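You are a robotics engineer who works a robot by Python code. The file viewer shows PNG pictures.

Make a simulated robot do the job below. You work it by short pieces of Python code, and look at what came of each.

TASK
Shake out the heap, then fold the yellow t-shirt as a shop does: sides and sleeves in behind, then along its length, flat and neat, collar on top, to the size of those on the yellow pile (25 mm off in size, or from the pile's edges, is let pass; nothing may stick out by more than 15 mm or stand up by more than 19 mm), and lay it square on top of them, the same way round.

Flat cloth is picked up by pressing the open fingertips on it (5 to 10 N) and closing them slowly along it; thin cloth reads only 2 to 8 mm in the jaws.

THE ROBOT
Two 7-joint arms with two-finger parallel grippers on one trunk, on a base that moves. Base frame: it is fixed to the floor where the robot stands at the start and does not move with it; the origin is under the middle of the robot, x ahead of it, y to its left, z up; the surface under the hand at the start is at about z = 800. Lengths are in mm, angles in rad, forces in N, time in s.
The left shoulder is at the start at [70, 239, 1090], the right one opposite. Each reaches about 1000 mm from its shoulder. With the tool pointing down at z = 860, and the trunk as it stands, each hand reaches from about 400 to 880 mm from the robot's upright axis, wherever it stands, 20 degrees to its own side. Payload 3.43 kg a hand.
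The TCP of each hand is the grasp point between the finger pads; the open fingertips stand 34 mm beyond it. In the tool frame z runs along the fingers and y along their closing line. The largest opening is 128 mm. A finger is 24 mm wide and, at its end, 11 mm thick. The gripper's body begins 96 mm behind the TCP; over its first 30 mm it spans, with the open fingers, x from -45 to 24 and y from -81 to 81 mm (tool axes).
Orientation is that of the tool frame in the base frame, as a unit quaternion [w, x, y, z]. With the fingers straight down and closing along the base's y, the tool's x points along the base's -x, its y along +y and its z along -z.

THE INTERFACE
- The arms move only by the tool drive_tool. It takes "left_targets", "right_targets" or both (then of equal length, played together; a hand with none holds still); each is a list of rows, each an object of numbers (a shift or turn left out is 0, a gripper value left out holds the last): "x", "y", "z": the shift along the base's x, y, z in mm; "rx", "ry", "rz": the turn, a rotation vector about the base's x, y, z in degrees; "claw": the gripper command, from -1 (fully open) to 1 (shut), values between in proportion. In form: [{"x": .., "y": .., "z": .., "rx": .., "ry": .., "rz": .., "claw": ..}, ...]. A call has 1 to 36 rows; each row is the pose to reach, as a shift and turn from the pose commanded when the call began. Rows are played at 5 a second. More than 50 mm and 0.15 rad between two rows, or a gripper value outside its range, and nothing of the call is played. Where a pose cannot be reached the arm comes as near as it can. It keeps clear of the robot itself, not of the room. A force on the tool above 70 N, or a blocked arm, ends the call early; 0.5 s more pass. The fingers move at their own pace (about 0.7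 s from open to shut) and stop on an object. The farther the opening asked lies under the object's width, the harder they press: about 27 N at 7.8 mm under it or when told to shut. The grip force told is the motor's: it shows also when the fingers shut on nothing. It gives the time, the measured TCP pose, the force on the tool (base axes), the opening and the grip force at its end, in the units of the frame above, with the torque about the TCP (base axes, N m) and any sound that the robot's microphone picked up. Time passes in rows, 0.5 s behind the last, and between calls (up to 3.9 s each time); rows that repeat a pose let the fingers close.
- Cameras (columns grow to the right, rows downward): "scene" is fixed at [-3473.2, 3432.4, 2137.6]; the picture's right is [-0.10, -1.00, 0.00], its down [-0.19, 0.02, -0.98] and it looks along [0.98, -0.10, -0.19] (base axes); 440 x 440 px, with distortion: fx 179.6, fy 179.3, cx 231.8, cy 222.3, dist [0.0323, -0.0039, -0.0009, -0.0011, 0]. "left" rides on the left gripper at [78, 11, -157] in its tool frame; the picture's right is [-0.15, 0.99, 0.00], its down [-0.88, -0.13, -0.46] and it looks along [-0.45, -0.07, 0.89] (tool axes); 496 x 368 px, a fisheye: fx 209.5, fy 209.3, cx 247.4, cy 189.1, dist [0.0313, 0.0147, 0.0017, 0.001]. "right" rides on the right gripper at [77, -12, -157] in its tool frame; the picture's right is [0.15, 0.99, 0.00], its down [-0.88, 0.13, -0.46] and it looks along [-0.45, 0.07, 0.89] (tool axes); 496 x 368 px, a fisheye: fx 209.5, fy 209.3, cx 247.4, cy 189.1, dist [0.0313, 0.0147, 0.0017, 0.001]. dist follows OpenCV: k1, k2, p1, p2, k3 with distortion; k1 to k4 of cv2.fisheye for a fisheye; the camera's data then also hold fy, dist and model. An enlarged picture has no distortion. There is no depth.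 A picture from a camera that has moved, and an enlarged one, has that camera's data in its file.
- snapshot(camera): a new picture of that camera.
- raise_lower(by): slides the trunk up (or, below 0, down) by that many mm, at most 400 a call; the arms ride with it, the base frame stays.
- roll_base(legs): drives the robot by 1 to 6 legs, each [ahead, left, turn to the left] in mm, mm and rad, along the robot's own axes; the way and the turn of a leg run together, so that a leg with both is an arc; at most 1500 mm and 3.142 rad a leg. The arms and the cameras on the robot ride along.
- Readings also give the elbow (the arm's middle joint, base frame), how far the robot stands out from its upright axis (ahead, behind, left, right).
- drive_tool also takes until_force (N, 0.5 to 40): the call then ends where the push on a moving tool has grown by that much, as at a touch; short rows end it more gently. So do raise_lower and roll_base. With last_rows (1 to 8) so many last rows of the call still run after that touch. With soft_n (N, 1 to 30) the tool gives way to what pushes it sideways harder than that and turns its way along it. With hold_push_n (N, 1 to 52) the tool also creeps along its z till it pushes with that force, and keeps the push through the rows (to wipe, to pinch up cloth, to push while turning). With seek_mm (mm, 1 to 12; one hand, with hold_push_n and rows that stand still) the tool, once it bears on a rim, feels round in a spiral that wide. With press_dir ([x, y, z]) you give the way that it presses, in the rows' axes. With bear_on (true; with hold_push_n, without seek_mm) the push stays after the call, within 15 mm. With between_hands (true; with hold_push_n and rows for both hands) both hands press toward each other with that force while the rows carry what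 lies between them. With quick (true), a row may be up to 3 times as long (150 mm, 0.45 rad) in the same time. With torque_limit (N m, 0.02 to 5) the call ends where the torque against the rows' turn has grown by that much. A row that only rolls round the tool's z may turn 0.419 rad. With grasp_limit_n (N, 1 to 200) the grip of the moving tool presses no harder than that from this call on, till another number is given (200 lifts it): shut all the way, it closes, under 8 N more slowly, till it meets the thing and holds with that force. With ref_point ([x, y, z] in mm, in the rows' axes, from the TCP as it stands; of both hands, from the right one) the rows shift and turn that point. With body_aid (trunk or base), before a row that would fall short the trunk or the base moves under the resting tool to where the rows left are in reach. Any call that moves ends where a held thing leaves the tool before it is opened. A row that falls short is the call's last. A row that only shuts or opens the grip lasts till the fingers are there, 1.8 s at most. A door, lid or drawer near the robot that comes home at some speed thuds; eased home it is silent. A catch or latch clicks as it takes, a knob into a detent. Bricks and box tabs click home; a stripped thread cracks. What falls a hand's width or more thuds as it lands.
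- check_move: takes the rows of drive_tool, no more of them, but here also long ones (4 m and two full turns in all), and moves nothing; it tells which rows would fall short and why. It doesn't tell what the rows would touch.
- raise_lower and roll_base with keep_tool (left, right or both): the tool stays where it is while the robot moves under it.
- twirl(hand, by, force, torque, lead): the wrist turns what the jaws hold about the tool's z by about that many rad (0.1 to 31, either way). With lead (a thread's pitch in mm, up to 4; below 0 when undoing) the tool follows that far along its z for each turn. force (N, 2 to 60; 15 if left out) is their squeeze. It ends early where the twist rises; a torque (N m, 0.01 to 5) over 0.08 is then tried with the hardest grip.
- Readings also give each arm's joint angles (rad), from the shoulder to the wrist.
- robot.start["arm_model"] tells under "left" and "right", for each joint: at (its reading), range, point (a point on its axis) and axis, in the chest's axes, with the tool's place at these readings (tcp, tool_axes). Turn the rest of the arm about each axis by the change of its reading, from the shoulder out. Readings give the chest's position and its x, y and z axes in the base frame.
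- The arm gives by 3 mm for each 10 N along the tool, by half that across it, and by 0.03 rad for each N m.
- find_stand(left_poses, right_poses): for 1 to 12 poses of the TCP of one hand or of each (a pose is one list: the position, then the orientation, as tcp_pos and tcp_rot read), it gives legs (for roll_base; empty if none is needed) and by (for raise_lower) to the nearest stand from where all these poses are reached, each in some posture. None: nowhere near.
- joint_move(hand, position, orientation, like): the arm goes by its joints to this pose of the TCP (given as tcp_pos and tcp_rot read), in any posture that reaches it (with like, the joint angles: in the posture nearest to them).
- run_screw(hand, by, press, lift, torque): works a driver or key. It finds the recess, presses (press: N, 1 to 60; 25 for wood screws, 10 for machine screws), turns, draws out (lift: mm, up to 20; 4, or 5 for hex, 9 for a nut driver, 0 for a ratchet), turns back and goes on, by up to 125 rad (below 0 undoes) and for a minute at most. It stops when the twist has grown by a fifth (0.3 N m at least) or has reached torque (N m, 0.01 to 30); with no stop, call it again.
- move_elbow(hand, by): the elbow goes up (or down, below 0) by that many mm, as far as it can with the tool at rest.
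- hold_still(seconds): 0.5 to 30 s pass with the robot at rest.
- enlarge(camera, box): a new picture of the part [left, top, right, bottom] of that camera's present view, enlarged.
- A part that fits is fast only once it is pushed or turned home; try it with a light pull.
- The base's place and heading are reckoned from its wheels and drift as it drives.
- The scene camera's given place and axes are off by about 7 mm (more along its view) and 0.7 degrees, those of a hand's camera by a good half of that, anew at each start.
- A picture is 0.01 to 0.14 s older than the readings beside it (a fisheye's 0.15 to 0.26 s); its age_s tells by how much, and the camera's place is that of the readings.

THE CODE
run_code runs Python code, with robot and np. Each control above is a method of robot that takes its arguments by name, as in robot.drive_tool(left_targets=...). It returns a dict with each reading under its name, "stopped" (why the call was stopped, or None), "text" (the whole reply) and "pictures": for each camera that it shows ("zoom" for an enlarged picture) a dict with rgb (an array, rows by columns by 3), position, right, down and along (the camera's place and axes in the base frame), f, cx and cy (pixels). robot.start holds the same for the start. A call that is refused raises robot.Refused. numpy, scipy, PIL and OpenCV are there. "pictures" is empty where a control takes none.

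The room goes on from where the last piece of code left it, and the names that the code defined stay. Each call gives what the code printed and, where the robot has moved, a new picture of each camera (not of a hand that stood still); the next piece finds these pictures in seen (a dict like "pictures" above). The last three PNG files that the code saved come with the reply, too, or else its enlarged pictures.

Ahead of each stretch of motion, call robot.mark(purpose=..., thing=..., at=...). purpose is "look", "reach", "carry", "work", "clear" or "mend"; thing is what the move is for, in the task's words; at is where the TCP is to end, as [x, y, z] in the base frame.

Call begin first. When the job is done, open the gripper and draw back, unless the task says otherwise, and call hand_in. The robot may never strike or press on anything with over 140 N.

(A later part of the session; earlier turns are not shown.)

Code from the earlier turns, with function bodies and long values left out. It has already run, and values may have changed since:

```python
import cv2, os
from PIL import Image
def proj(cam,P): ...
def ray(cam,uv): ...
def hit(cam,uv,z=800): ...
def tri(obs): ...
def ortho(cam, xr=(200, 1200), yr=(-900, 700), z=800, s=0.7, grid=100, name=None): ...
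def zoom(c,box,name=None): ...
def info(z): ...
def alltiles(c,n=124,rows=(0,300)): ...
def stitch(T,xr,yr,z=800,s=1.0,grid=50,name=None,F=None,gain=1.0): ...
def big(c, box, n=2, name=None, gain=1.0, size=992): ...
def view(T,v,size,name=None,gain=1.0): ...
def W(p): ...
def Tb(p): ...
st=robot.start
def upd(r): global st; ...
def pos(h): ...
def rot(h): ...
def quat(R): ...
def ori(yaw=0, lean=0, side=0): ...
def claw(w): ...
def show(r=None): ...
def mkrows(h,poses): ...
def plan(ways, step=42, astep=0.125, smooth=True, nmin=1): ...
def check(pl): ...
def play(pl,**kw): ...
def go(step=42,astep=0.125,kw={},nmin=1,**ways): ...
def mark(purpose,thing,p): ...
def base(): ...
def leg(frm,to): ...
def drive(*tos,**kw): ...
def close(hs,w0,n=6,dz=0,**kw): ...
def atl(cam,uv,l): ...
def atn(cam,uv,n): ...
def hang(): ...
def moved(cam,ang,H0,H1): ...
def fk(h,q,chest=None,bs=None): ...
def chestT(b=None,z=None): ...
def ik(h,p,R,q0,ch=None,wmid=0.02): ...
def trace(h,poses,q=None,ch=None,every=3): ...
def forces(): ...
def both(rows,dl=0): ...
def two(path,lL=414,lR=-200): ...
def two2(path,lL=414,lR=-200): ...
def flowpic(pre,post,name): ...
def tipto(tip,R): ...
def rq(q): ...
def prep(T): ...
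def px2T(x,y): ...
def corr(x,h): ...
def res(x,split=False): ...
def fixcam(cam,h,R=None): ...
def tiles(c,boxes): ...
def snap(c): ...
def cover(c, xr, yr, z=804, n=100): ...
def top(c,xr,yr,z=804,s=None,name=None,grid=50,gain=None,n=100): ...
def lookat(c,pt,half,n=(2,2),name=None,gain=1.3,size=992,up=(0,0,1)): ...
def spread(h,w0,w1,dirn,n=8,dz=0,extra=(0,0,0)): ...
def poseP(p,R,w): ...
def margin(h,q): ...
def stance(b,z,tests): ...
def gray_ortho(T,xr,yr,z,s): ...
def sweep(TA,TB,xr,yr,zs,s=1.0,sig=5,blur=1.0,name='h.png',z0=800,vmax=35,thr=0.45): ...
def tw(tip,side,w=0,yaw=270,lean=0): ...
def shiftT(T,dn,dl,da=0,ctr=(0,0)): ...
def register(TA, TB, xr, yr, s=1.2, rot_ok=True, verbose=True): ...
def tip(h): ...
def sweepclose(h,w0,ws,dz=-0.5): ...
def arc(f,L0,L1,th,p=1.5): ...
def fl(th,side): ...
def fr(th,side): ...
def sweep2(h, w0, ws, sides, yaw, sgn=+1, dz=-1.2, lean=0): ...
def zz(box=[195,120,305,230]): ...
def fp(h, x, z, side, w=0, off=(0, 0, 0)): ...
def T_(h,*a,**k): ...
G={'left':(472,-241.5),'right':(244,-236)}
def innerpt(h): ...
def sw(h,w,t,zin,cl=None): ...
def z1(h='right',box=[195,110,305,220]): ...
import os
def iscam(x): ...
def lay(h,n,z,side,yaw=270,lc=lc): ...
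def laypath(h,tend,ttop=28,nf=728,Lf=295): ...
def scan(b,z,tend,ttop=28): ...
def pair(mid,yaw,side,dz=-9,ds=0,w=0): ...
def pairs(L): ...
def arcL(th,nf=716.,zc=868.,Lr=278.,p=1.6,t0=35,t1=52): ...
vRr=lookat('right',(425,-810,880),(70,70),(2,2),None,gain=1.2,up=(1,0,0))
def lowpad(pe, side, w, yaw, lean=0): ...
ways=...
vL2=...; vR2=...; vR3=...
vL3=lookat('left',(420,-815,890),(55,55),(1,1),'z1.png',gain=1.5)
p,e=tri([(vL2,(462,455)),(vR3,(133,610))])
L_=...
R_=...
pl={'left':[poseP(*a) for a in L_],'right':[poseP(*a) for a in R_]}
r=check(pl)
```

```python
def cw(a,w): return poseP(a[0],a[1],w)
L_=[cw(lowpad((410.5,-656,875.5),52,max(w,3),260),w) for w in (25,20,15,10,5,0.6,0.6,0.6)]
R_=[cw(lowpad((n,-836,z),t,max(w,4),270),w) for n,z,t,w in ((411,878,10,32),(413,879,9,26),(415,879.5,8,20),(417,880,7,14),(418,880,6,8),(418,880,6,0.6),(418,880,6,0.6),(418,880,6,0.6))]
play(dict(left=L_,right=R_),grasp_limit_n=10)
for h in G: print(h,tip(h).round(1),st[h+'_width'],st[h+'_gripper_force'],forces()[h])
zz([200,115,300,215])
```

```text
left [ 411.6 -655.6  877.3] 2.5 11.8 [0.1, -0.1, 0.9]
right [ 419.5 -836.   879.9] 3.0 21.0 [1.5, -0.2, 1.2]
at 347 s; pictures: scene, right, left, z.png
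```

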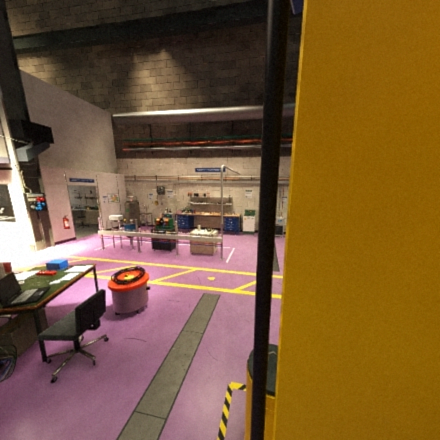

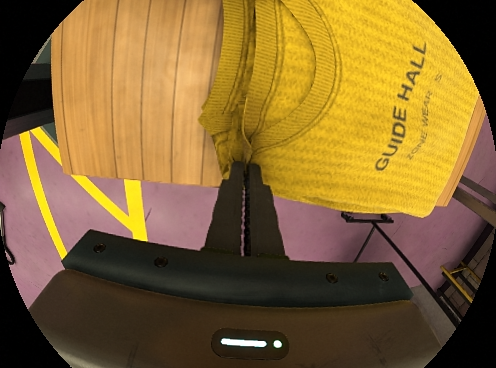

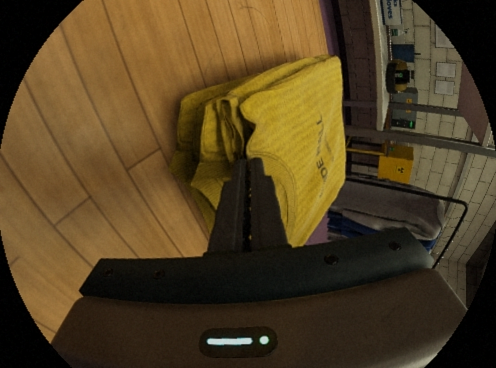

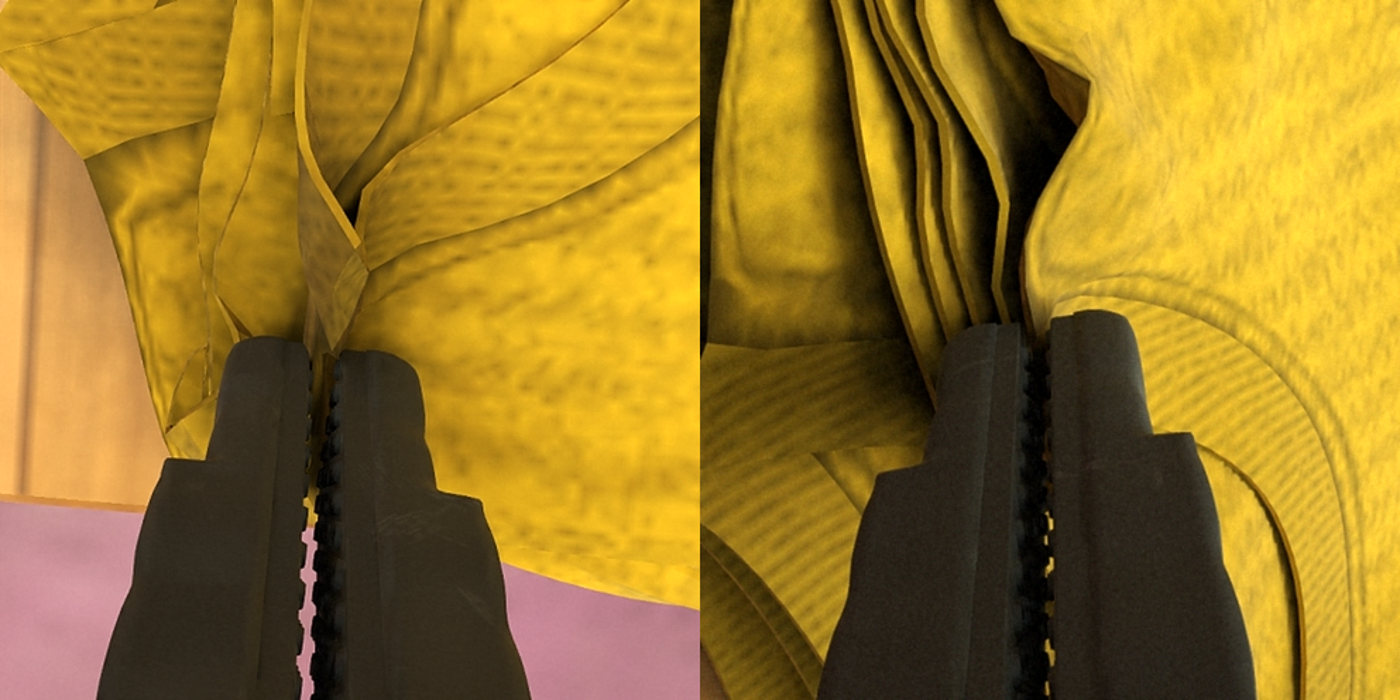

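```python
mark('mend','collar half of the folded t-shirt',(372,-747,902))
ways=dict(left=[tw((404,-655,905),52,None,261),tw((401,-654,932),52,None,263),tw((394,-654,905),52,None,264),tw((391,-654,882),52,None,264)],
          right=[tw((415,-837,908),20,None,270),tw((413,-839,935),34,None,271),tw((406,-840,908),46,None,272),tw((403,-841,886),50,None,272)])
pl=plan(ways,step=12,astep=0.07); r=check(pl)
if 'every row' in r['text']:
    play(pl)
    for h in G: print(h,tip(h).round(1),st[h+'_width'],st[h+'_gripper_force'],forces()[h])
    zz([150,40,350,240])
    vL4=lookat('left',(420,-610,870),(50,50),(1,1),'z1.png',gain=1.4,up=(0,1,0))
    vR4=lookat('right',(420,-780,875),(90,90),(2,2),'z2.png',gain=1.1)
```

```text
14 rows: every row is in reach
left [ 390.8 -654.   881.9] 2.5 12.0 [0.2, -0.3, 0.8]
right [ 403.3 -841.1  886.1] 2.8 10.7 [2.1, -1.0, 1.2]
at 352 s; pictures: scene, right, left, z.png, z1.png, z2.png
```

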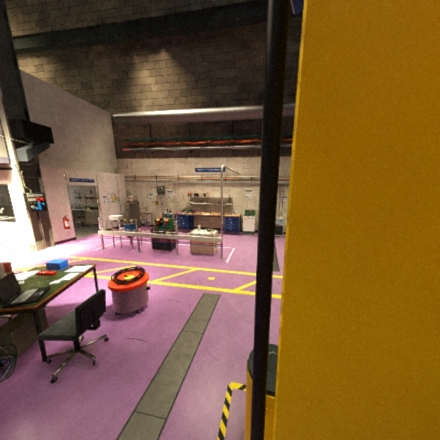

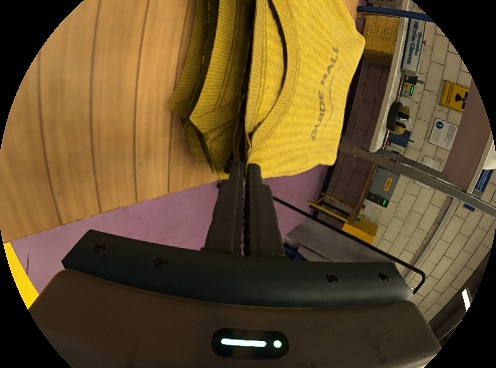

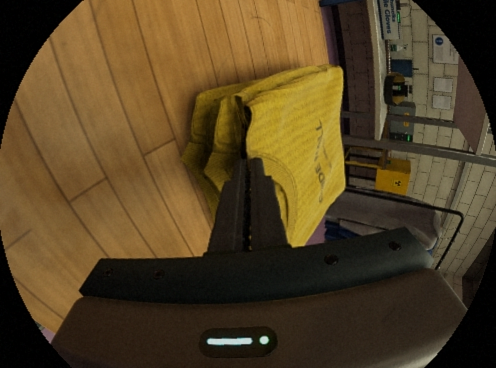

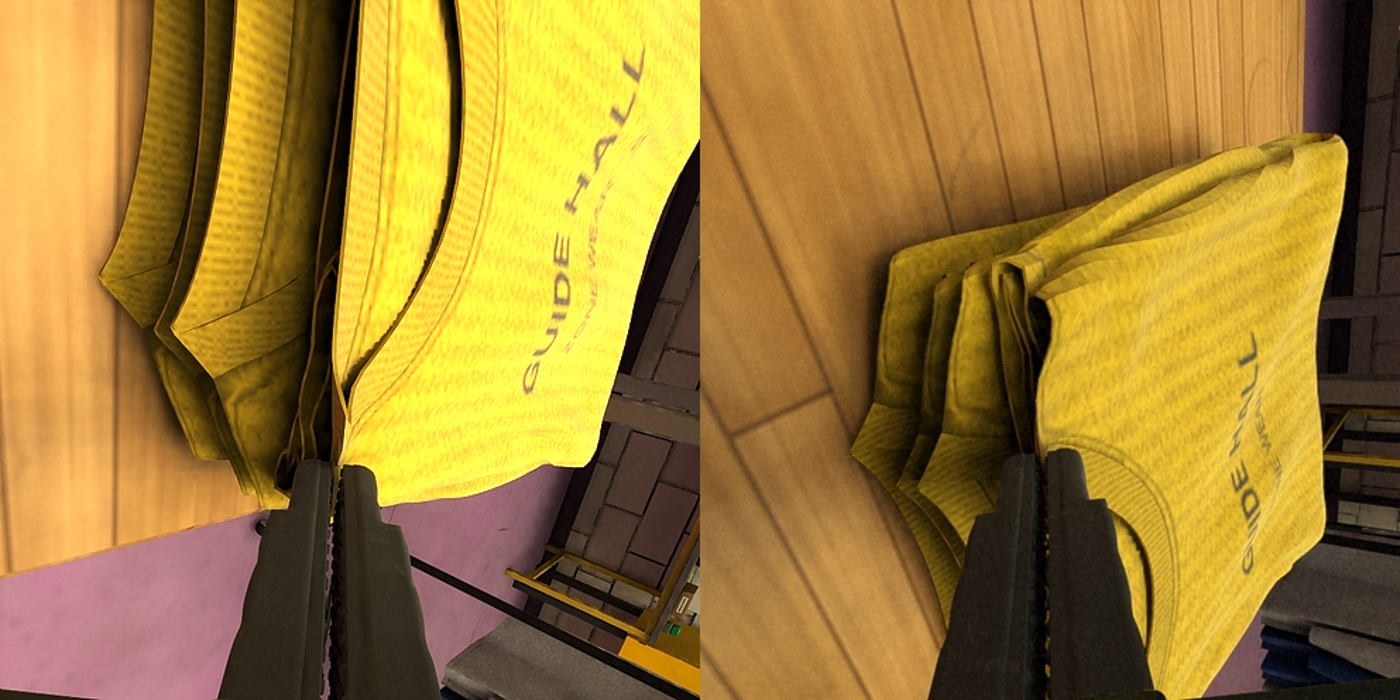

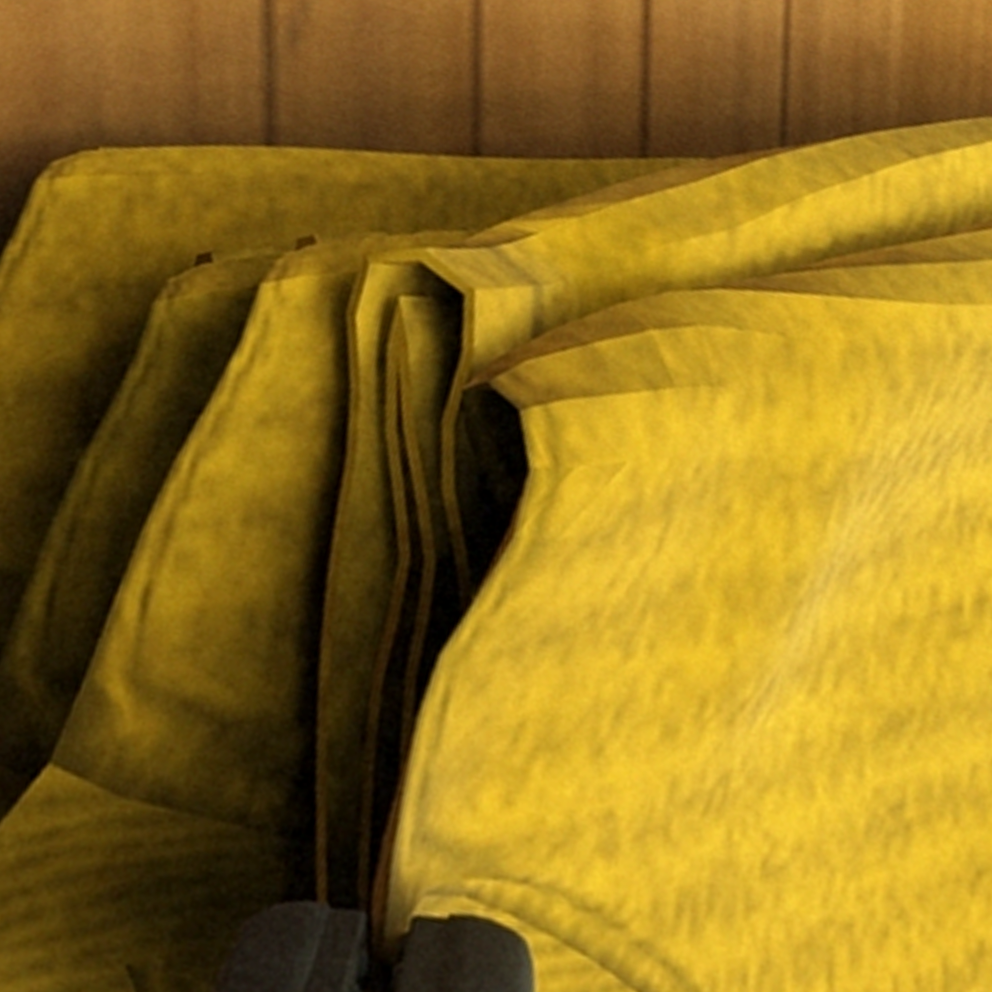

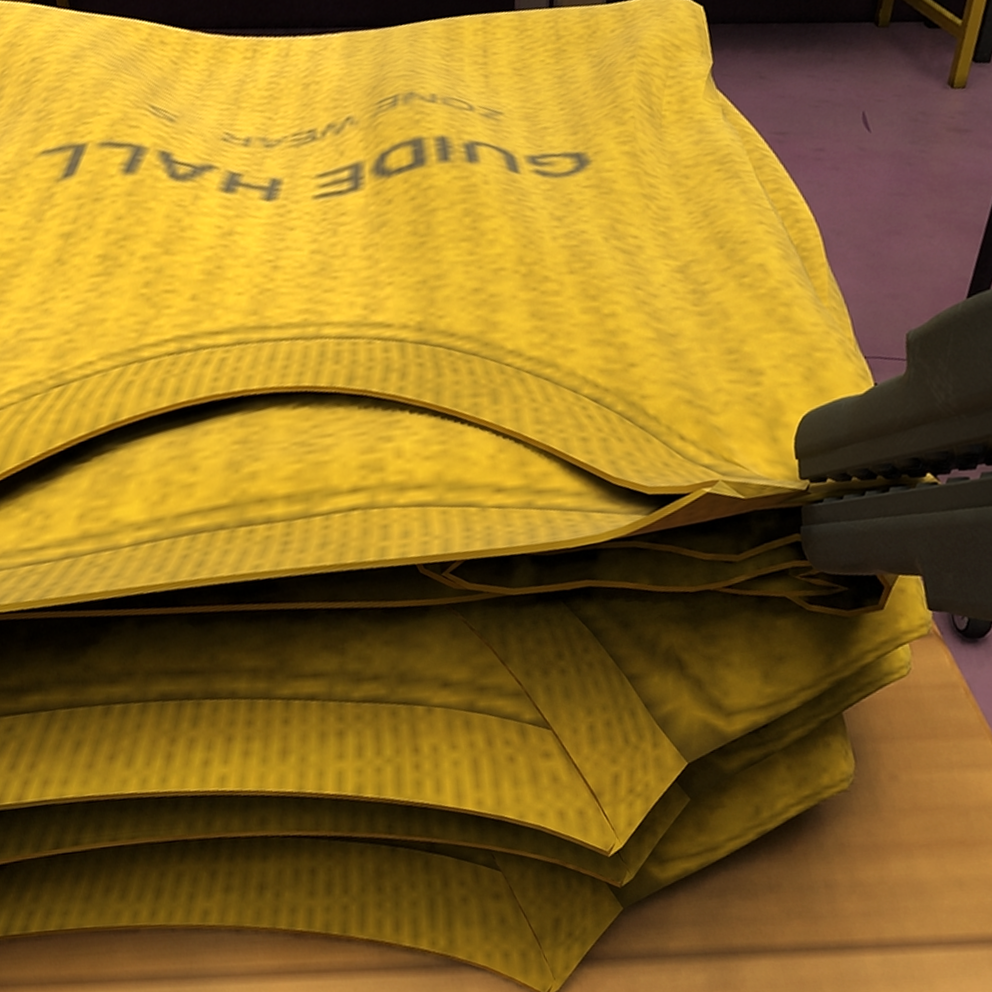

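```python
mark('clear','folded yellow t-shirt',(325,-740,1150))
PL=np.array([390,-654,880.8]);PR=np.array([402,-841,884])
L_=[lowpad(PL,52,12,264),lowpad(PL,52,20,264),lowpad(PL+(-10,0,-3),51,22,264),lowpad(PL+(-24,1,-4),49,24,263),lowpad(PL+(-40,2,0),45,26,262)]
R_=[lowpad(PR,50,12,272),lowpad(PR,50,20,272),lowpad(PR+(-12,0,-1),50,22,272),lowpad(PR+(-28,0,-1),48,24,272),lowpad(PR+(-46,0,2),45,26,272)]
pl1={'left':[poseP(*a) for a in L_],'right':[poseP(*a) for a in R_]}
ways=dict(left=[tw((345,-645,950),33,26,258),tw((335,-625,1115),10,26,255)],right=[tw((345,-850,950),33,26,272),tw((335,-860,1115),10,26,272)])
play(pl1)
pl=plan(ways,step=40); r=check(pl)
if 'every row' in r['text']:
    play(pl); show()
    TLf=top('left',(330,790),(-920,-530),z=878,grid=50,n=70); TRf=top('right',(330,790),(-920,-530),z=878,grid=50,n=70)
    Z,Q=sweep(TLf,TRf,(350,760),(-890,-560),np.arange(845,915,1.0),s=1.5,z0=855,vmax=50,sig=5)
```

```text
8 rows: every row is in reach
t 356.4 stopped None base [-457.2, -685.6, -0.277] chest [-451.9, -687.9, 1099.3]
  left T [ 328.9 -624.1 1147.8] F [-0.2, 0.1, -0.4] w 26.7 g 0.1 q [2.012, 0.614, -1.408, 1.756, -1.272, 1.792, 2.506] elb [ 154. -326. 1262.]
  right T [ 330.1 -860.  1147.8] F [0.6, 0.0, 0.2] w 26.9 g 0.1 q [2.053, 0.424, -1.466, 1.684, -1.264, 1.754, -0.297] elb [  182. -1172.  1290.]
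at 356 s; pictures: scene, right, left, l.png, r.png, h.png
```

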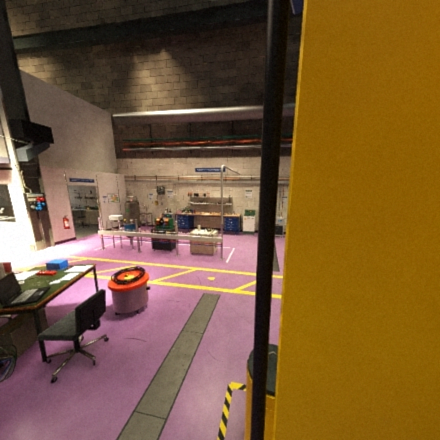

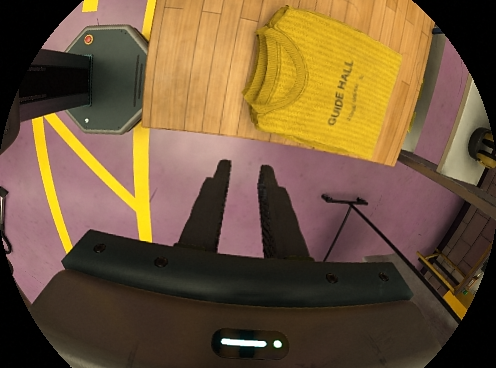

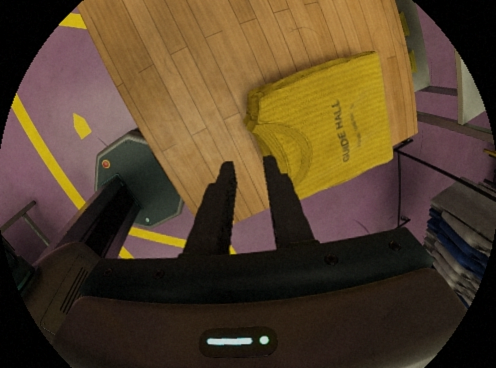

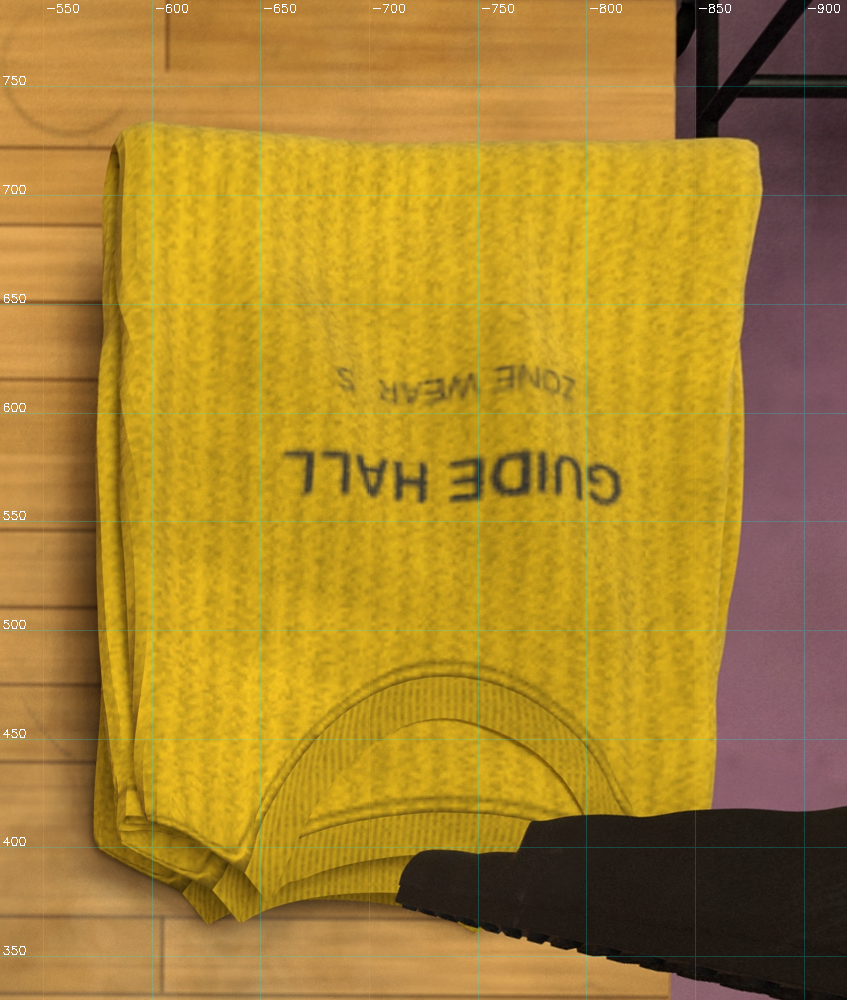

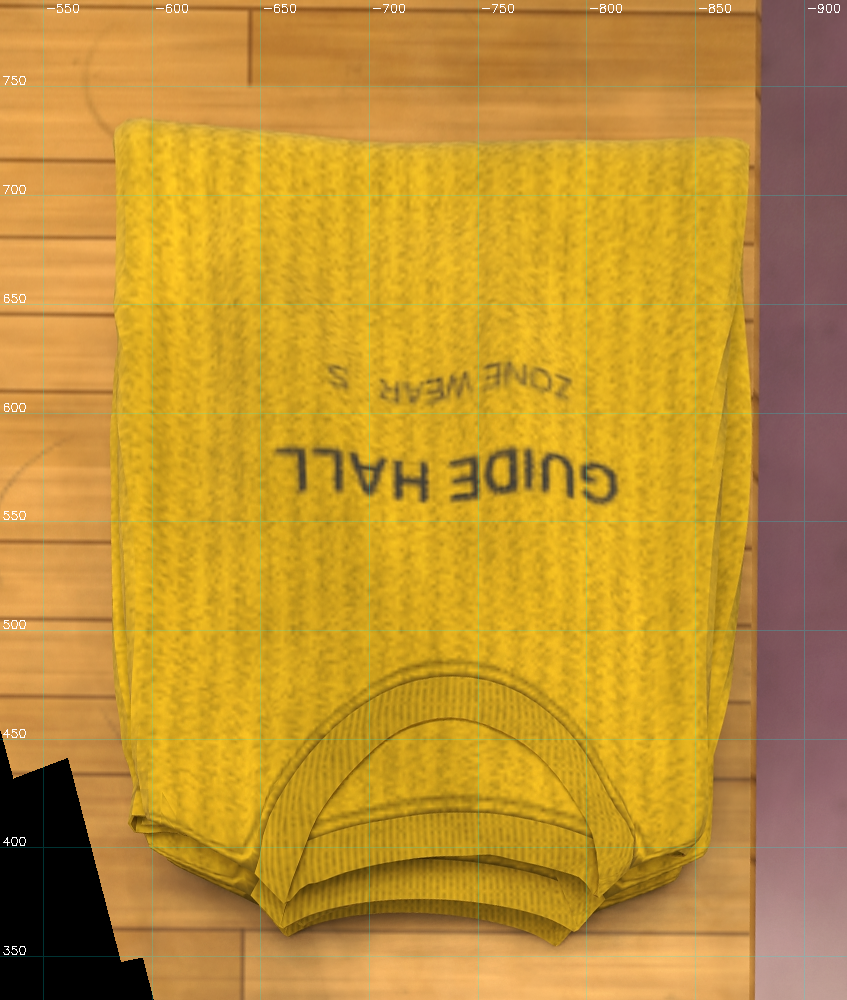

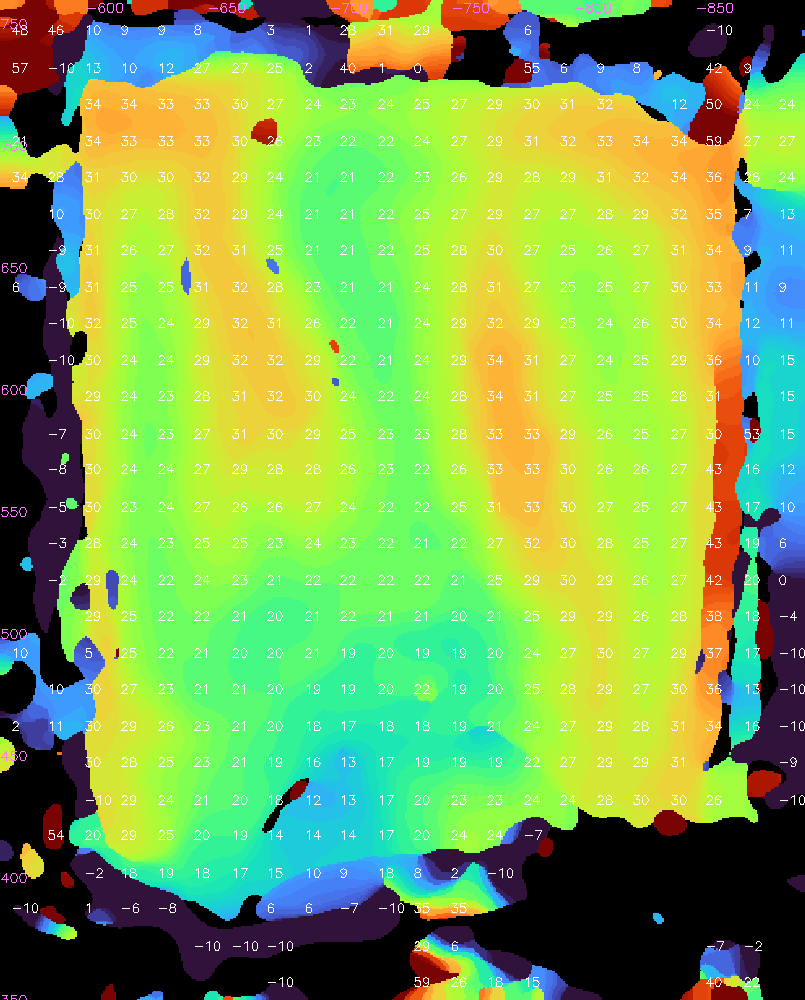

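```python
print([Tb(T[0]['position']).round() for T in (TLf,TRf)])
mark('work','sides of the folded t-shirt: square them up',(537,-726,893))
drive((-152,-765,0.005))
def sides(n,lL,lR,z,w=54,t=0): return dict(left=tw((n,lL+12,z),t,w,269.5),right=tw((n,lR-12,z),t,w,269.5))
def seqs(L): P=[sides(*a) for a in L]; return {h:[p[h] for p in P] for h in('left','right')}
pl=plan(seqs([(520,-566,-887,960),(537,-566,-887,890),(537,-566,-887,859.5)]),step=36); r=check(pl)
r2=check(plan(seqs([(537,-566,-887,859.5),(667,-566,-887,859.5),(667,-594,-857,859.5)]),step=36))
if 'every row' in r['text']:
    play(pl); show(); print(tip('left').round(1),tip('right').round(1))
    a=top('left',(440,760),(-660,-540),z=866,grid=10,s=3.2,n=70); b=top('right',(440,760),(-910,-790),z=866,grid=10,s=3.2,n=70)
    Image.fromarray(np.hstack([np.array(Image.open('l.png')),np.array(Image.open('r.png'))])).save('z.png')
```

```text
[array([ 333., -548., 1296.]), array([ 293., -786., 1295.])]
 base T [-1.49872e+02 -7.65122e+02 -1.00000e-03]
10 rows: every row is in reach
14 rows: every row is in reach
t 361.0 stopped None base [-358.7, -692.3, -0.285] chest [-354.6, -695.6, 1099.5]
  left T [ 537.4 -554.6  893.2] F [-0.5, -0.1, -0.2] w 53.6 g 0.1 q [1.681, 0.585, -1.665, 1.466, -1.478, 1.548, 2.433] elb [ 292. -318. 1138.]
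  right T [ 537.2 -899.   893.6] F [0.7, 0.1, 0.3] w 53.8 g 0.0 q [1.667, 0.449, -1.642, 1.435, -1.484, 1.55, -0.579] elb [  319. -1162.  1136.]
[ 537.3 -554.6  859.2] [ 537.2 -899.   859.6]
at 361 s; pictures: scene, right, left, l.png, r.png, z.png
```

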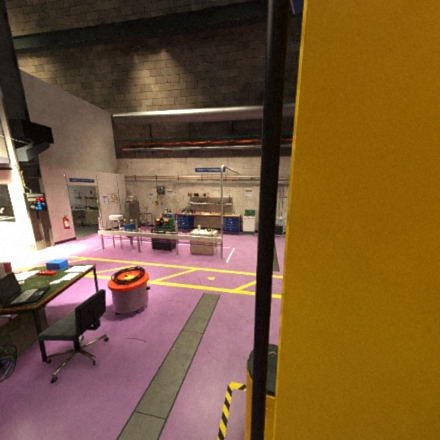

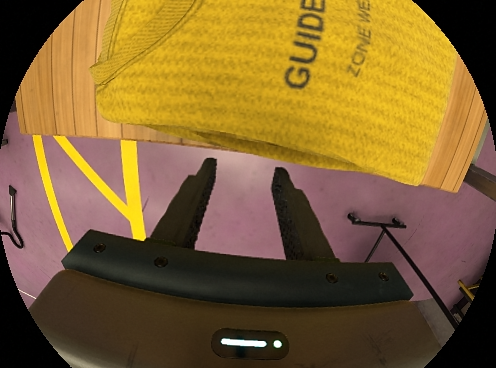

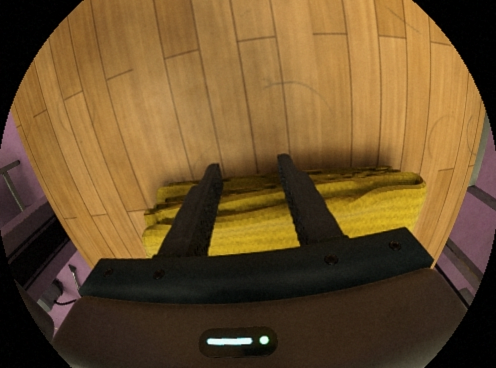

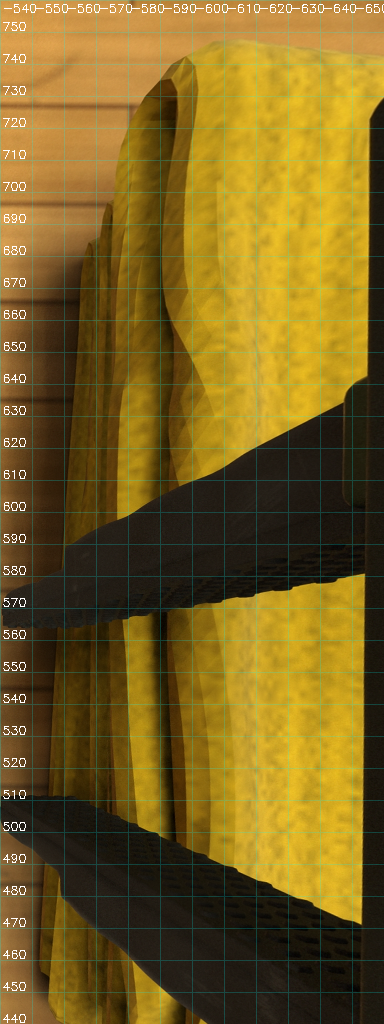

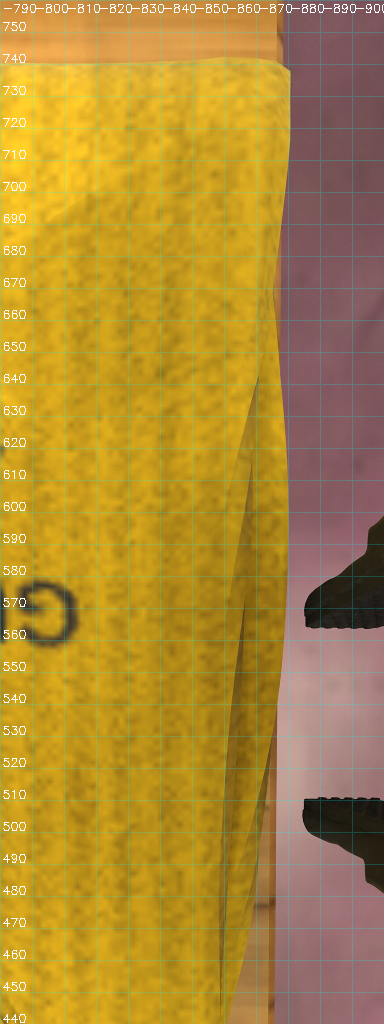

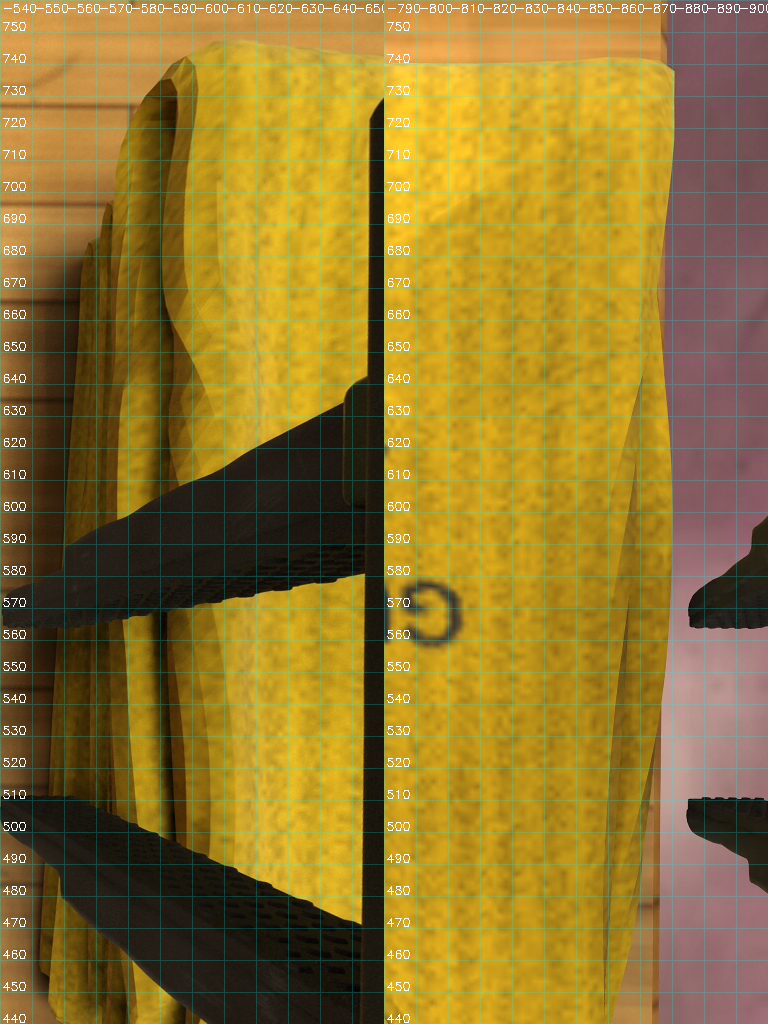

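```python
pl=plan(seqs([(537,-585,-849,859.5)]),step=5,smooth=False); play(pl,until_force=5); print(forces(),tip('left').round(1),tip('right').round(1))
def edges(nm='z.png',zl=866):
    a=top('left',(420,760),(-650,-530),z=zl,grid=10,s=3.0,n=70); b=top('right',(420,760),(-900,-780),z=zl,grid=10,s=3.0,n=70)
    A=np.array(Image.open('l.png'));B=np.array(Image.open('r.png'));os.remove('l.png');os.remove('r.png')
    A[:16]=0;B[:16]=0
    for im,y1 in((A,-530),(B,-780)):
        for y in range(y1-20,y1-120,-20): cv2.putText(im,str(y),(int((y1-y)*3)-22,12),0,0.4,(255,255,255),1)
    Image.fromarray(np.hstack([A,B])).save(nm); return a,b
edges('z1.png')
pl=plan(seqs([(537,-558,-878,859.5)]),step=12,smooth=False); play(pl); edges('z2.png');
```

```text
{'left': [-0.4, -0.0, 0.0], 'right': [0.8, -0.7, 0.6]} [ 537.4 -572.6  859.2] [ 537.3 -861.6  859.1]
at 365 s; pictures: scene, right, left, z1.png, z2.png
```

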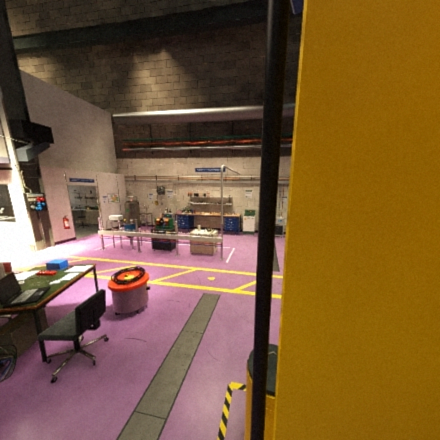

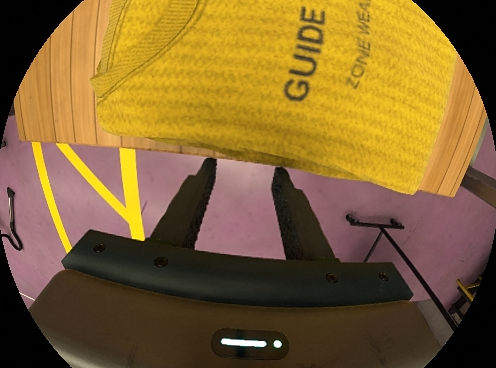

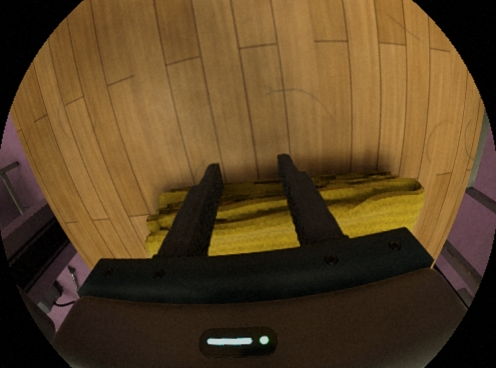

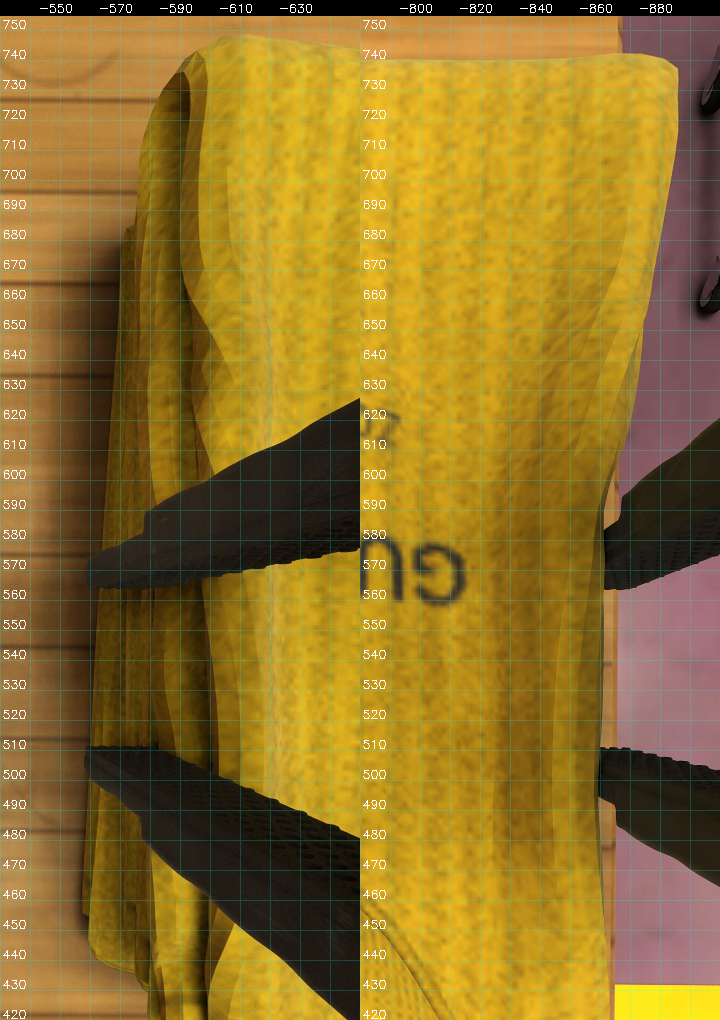

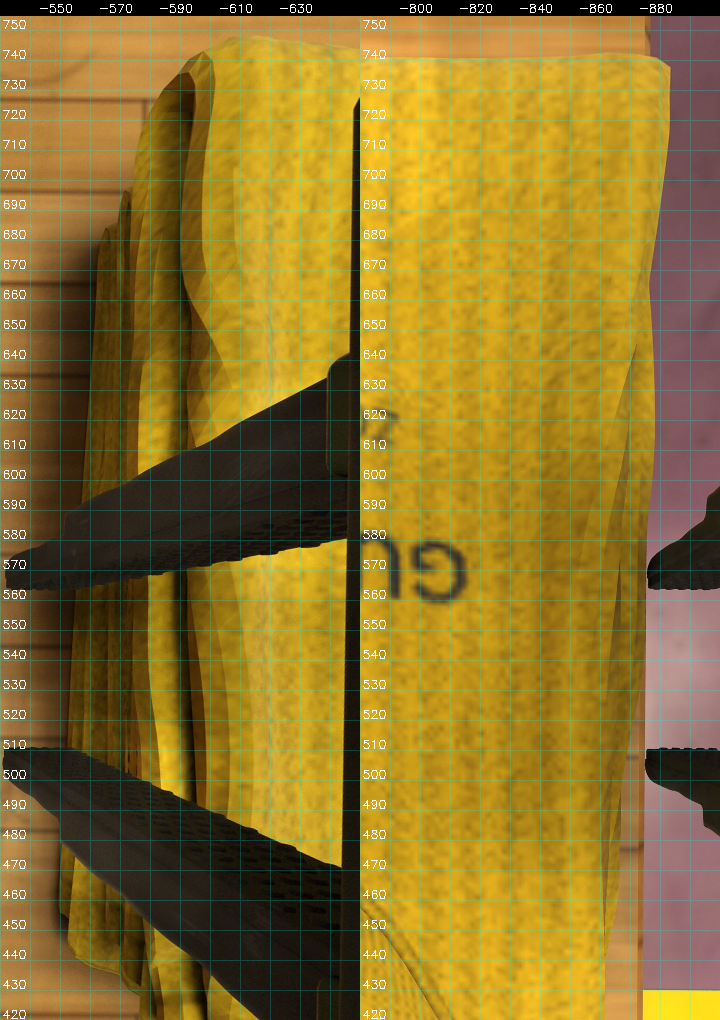

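```python
mark('work','sides of the folded t-shirt: square them up',(635,-726,893))
play(plan(seqs([(575,-563,-890,859.5,50),(635,-563,-890,859.5,50)]),step=30))
pl=plan(seqs([(635,-602,-850,859.5,50)]),step=5,smooth=False); play(pl,until_force=5); print(forces(),tip('left').round(1),tip('right').round(1))
edges('z1.png')
pl=plan(seqs([(635,-562,-888,859.5,50)]),step=12,smooth=False); play(pl); edges('z2.png');
```

```text
{'left': [0.0, 3.4, 1.0], 'right': [0.2, -0.8, 0.4]} [ 635.1 -587.9  860.1] [ 635.5 -861.3  859.6]
at 370 s; pictures: scene, right, left, z1.png, z2.png
```

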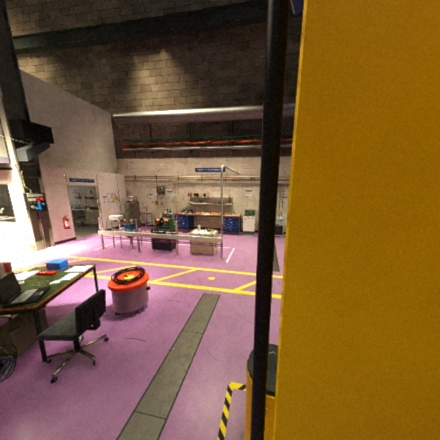

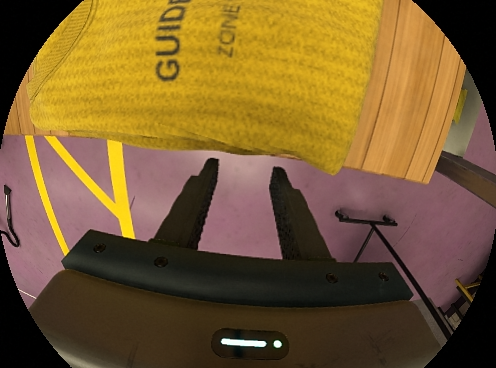

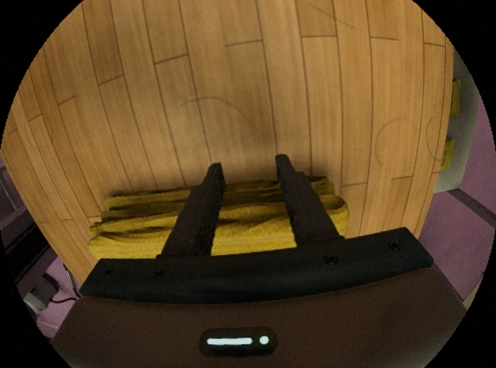

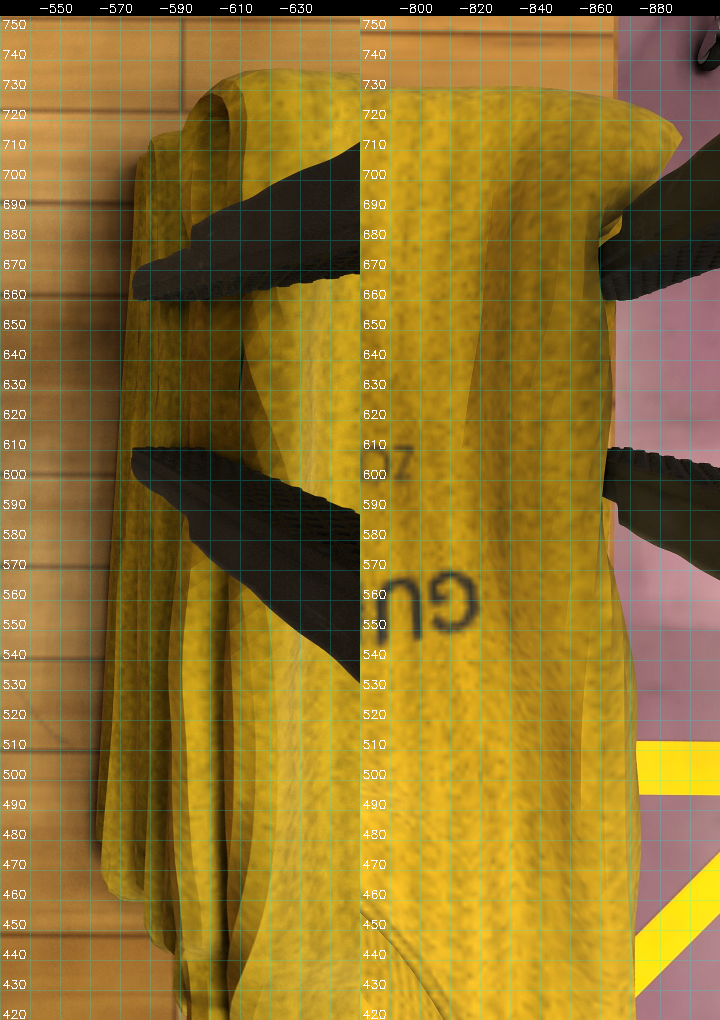

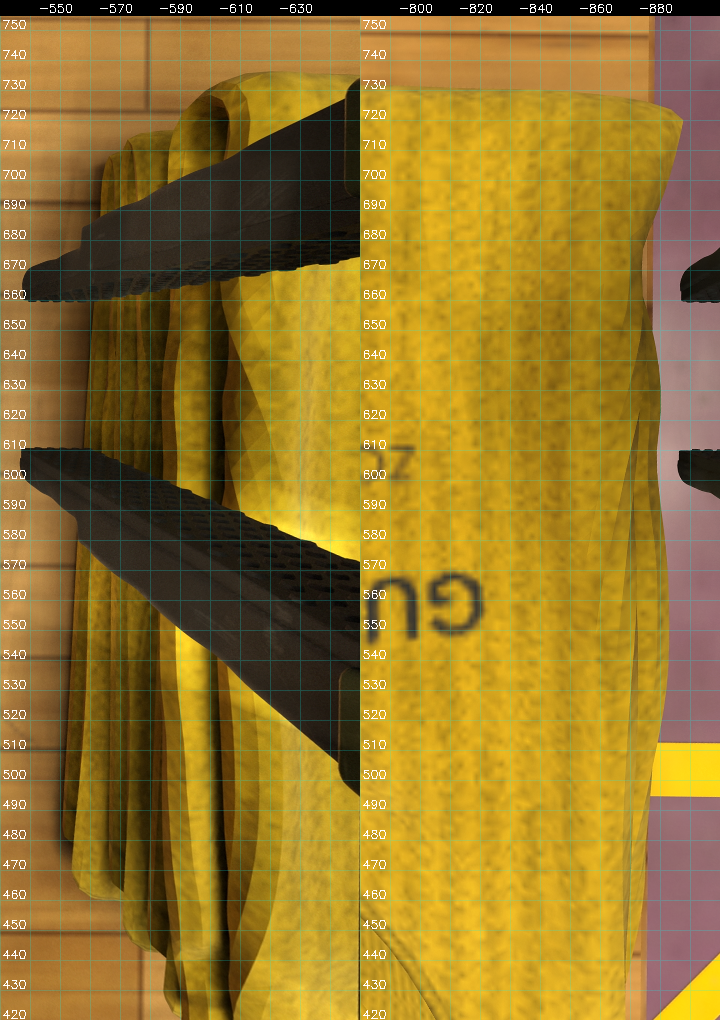

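```python
mark('mend','right side of the folded t-shirt',(637,-876,893))
ways=dict(left=[tw((636,-556,859.5),0,124,269.5),tw((636,-562,859.5),0,124,269.5)],right=[tw((636,-903,859.5),0,124,267),tw((637,-903,859.5),0,124,263)])
pl=plan(ways,step=6,nmin=4); r=check(pl)
if 'every row' in r['text']:
    play(pl)
    pl=plan(dict(left=[tw((636,-566,859.5),0,None,269.5)],right=[tw((637,-875,859.5),0,None,263)]),step=5,smooth=False); play(pl,until_force=5); print(forces(),tip('left').round(1),tip('right').round(1))
    edges('z1.png')
    pl=plan(dict(left=[tw((636,-553,859.5),0,None,269.5)],right=[tw((637,-903,859.5),0,None,263)]),step=12,smooth=False); play(pl); edges('z2.png')
```

```text
4 rows: every row is in reach
{'left': [-0.7, -0.2, 0.0], 'right': [0.6, -0.5, 0.4]} [ 635.2 -565.6  859.5] [ 637.  -874.9  859.3]
at 375 s; pictures: scene, right, left, z1.png, z2.png
```

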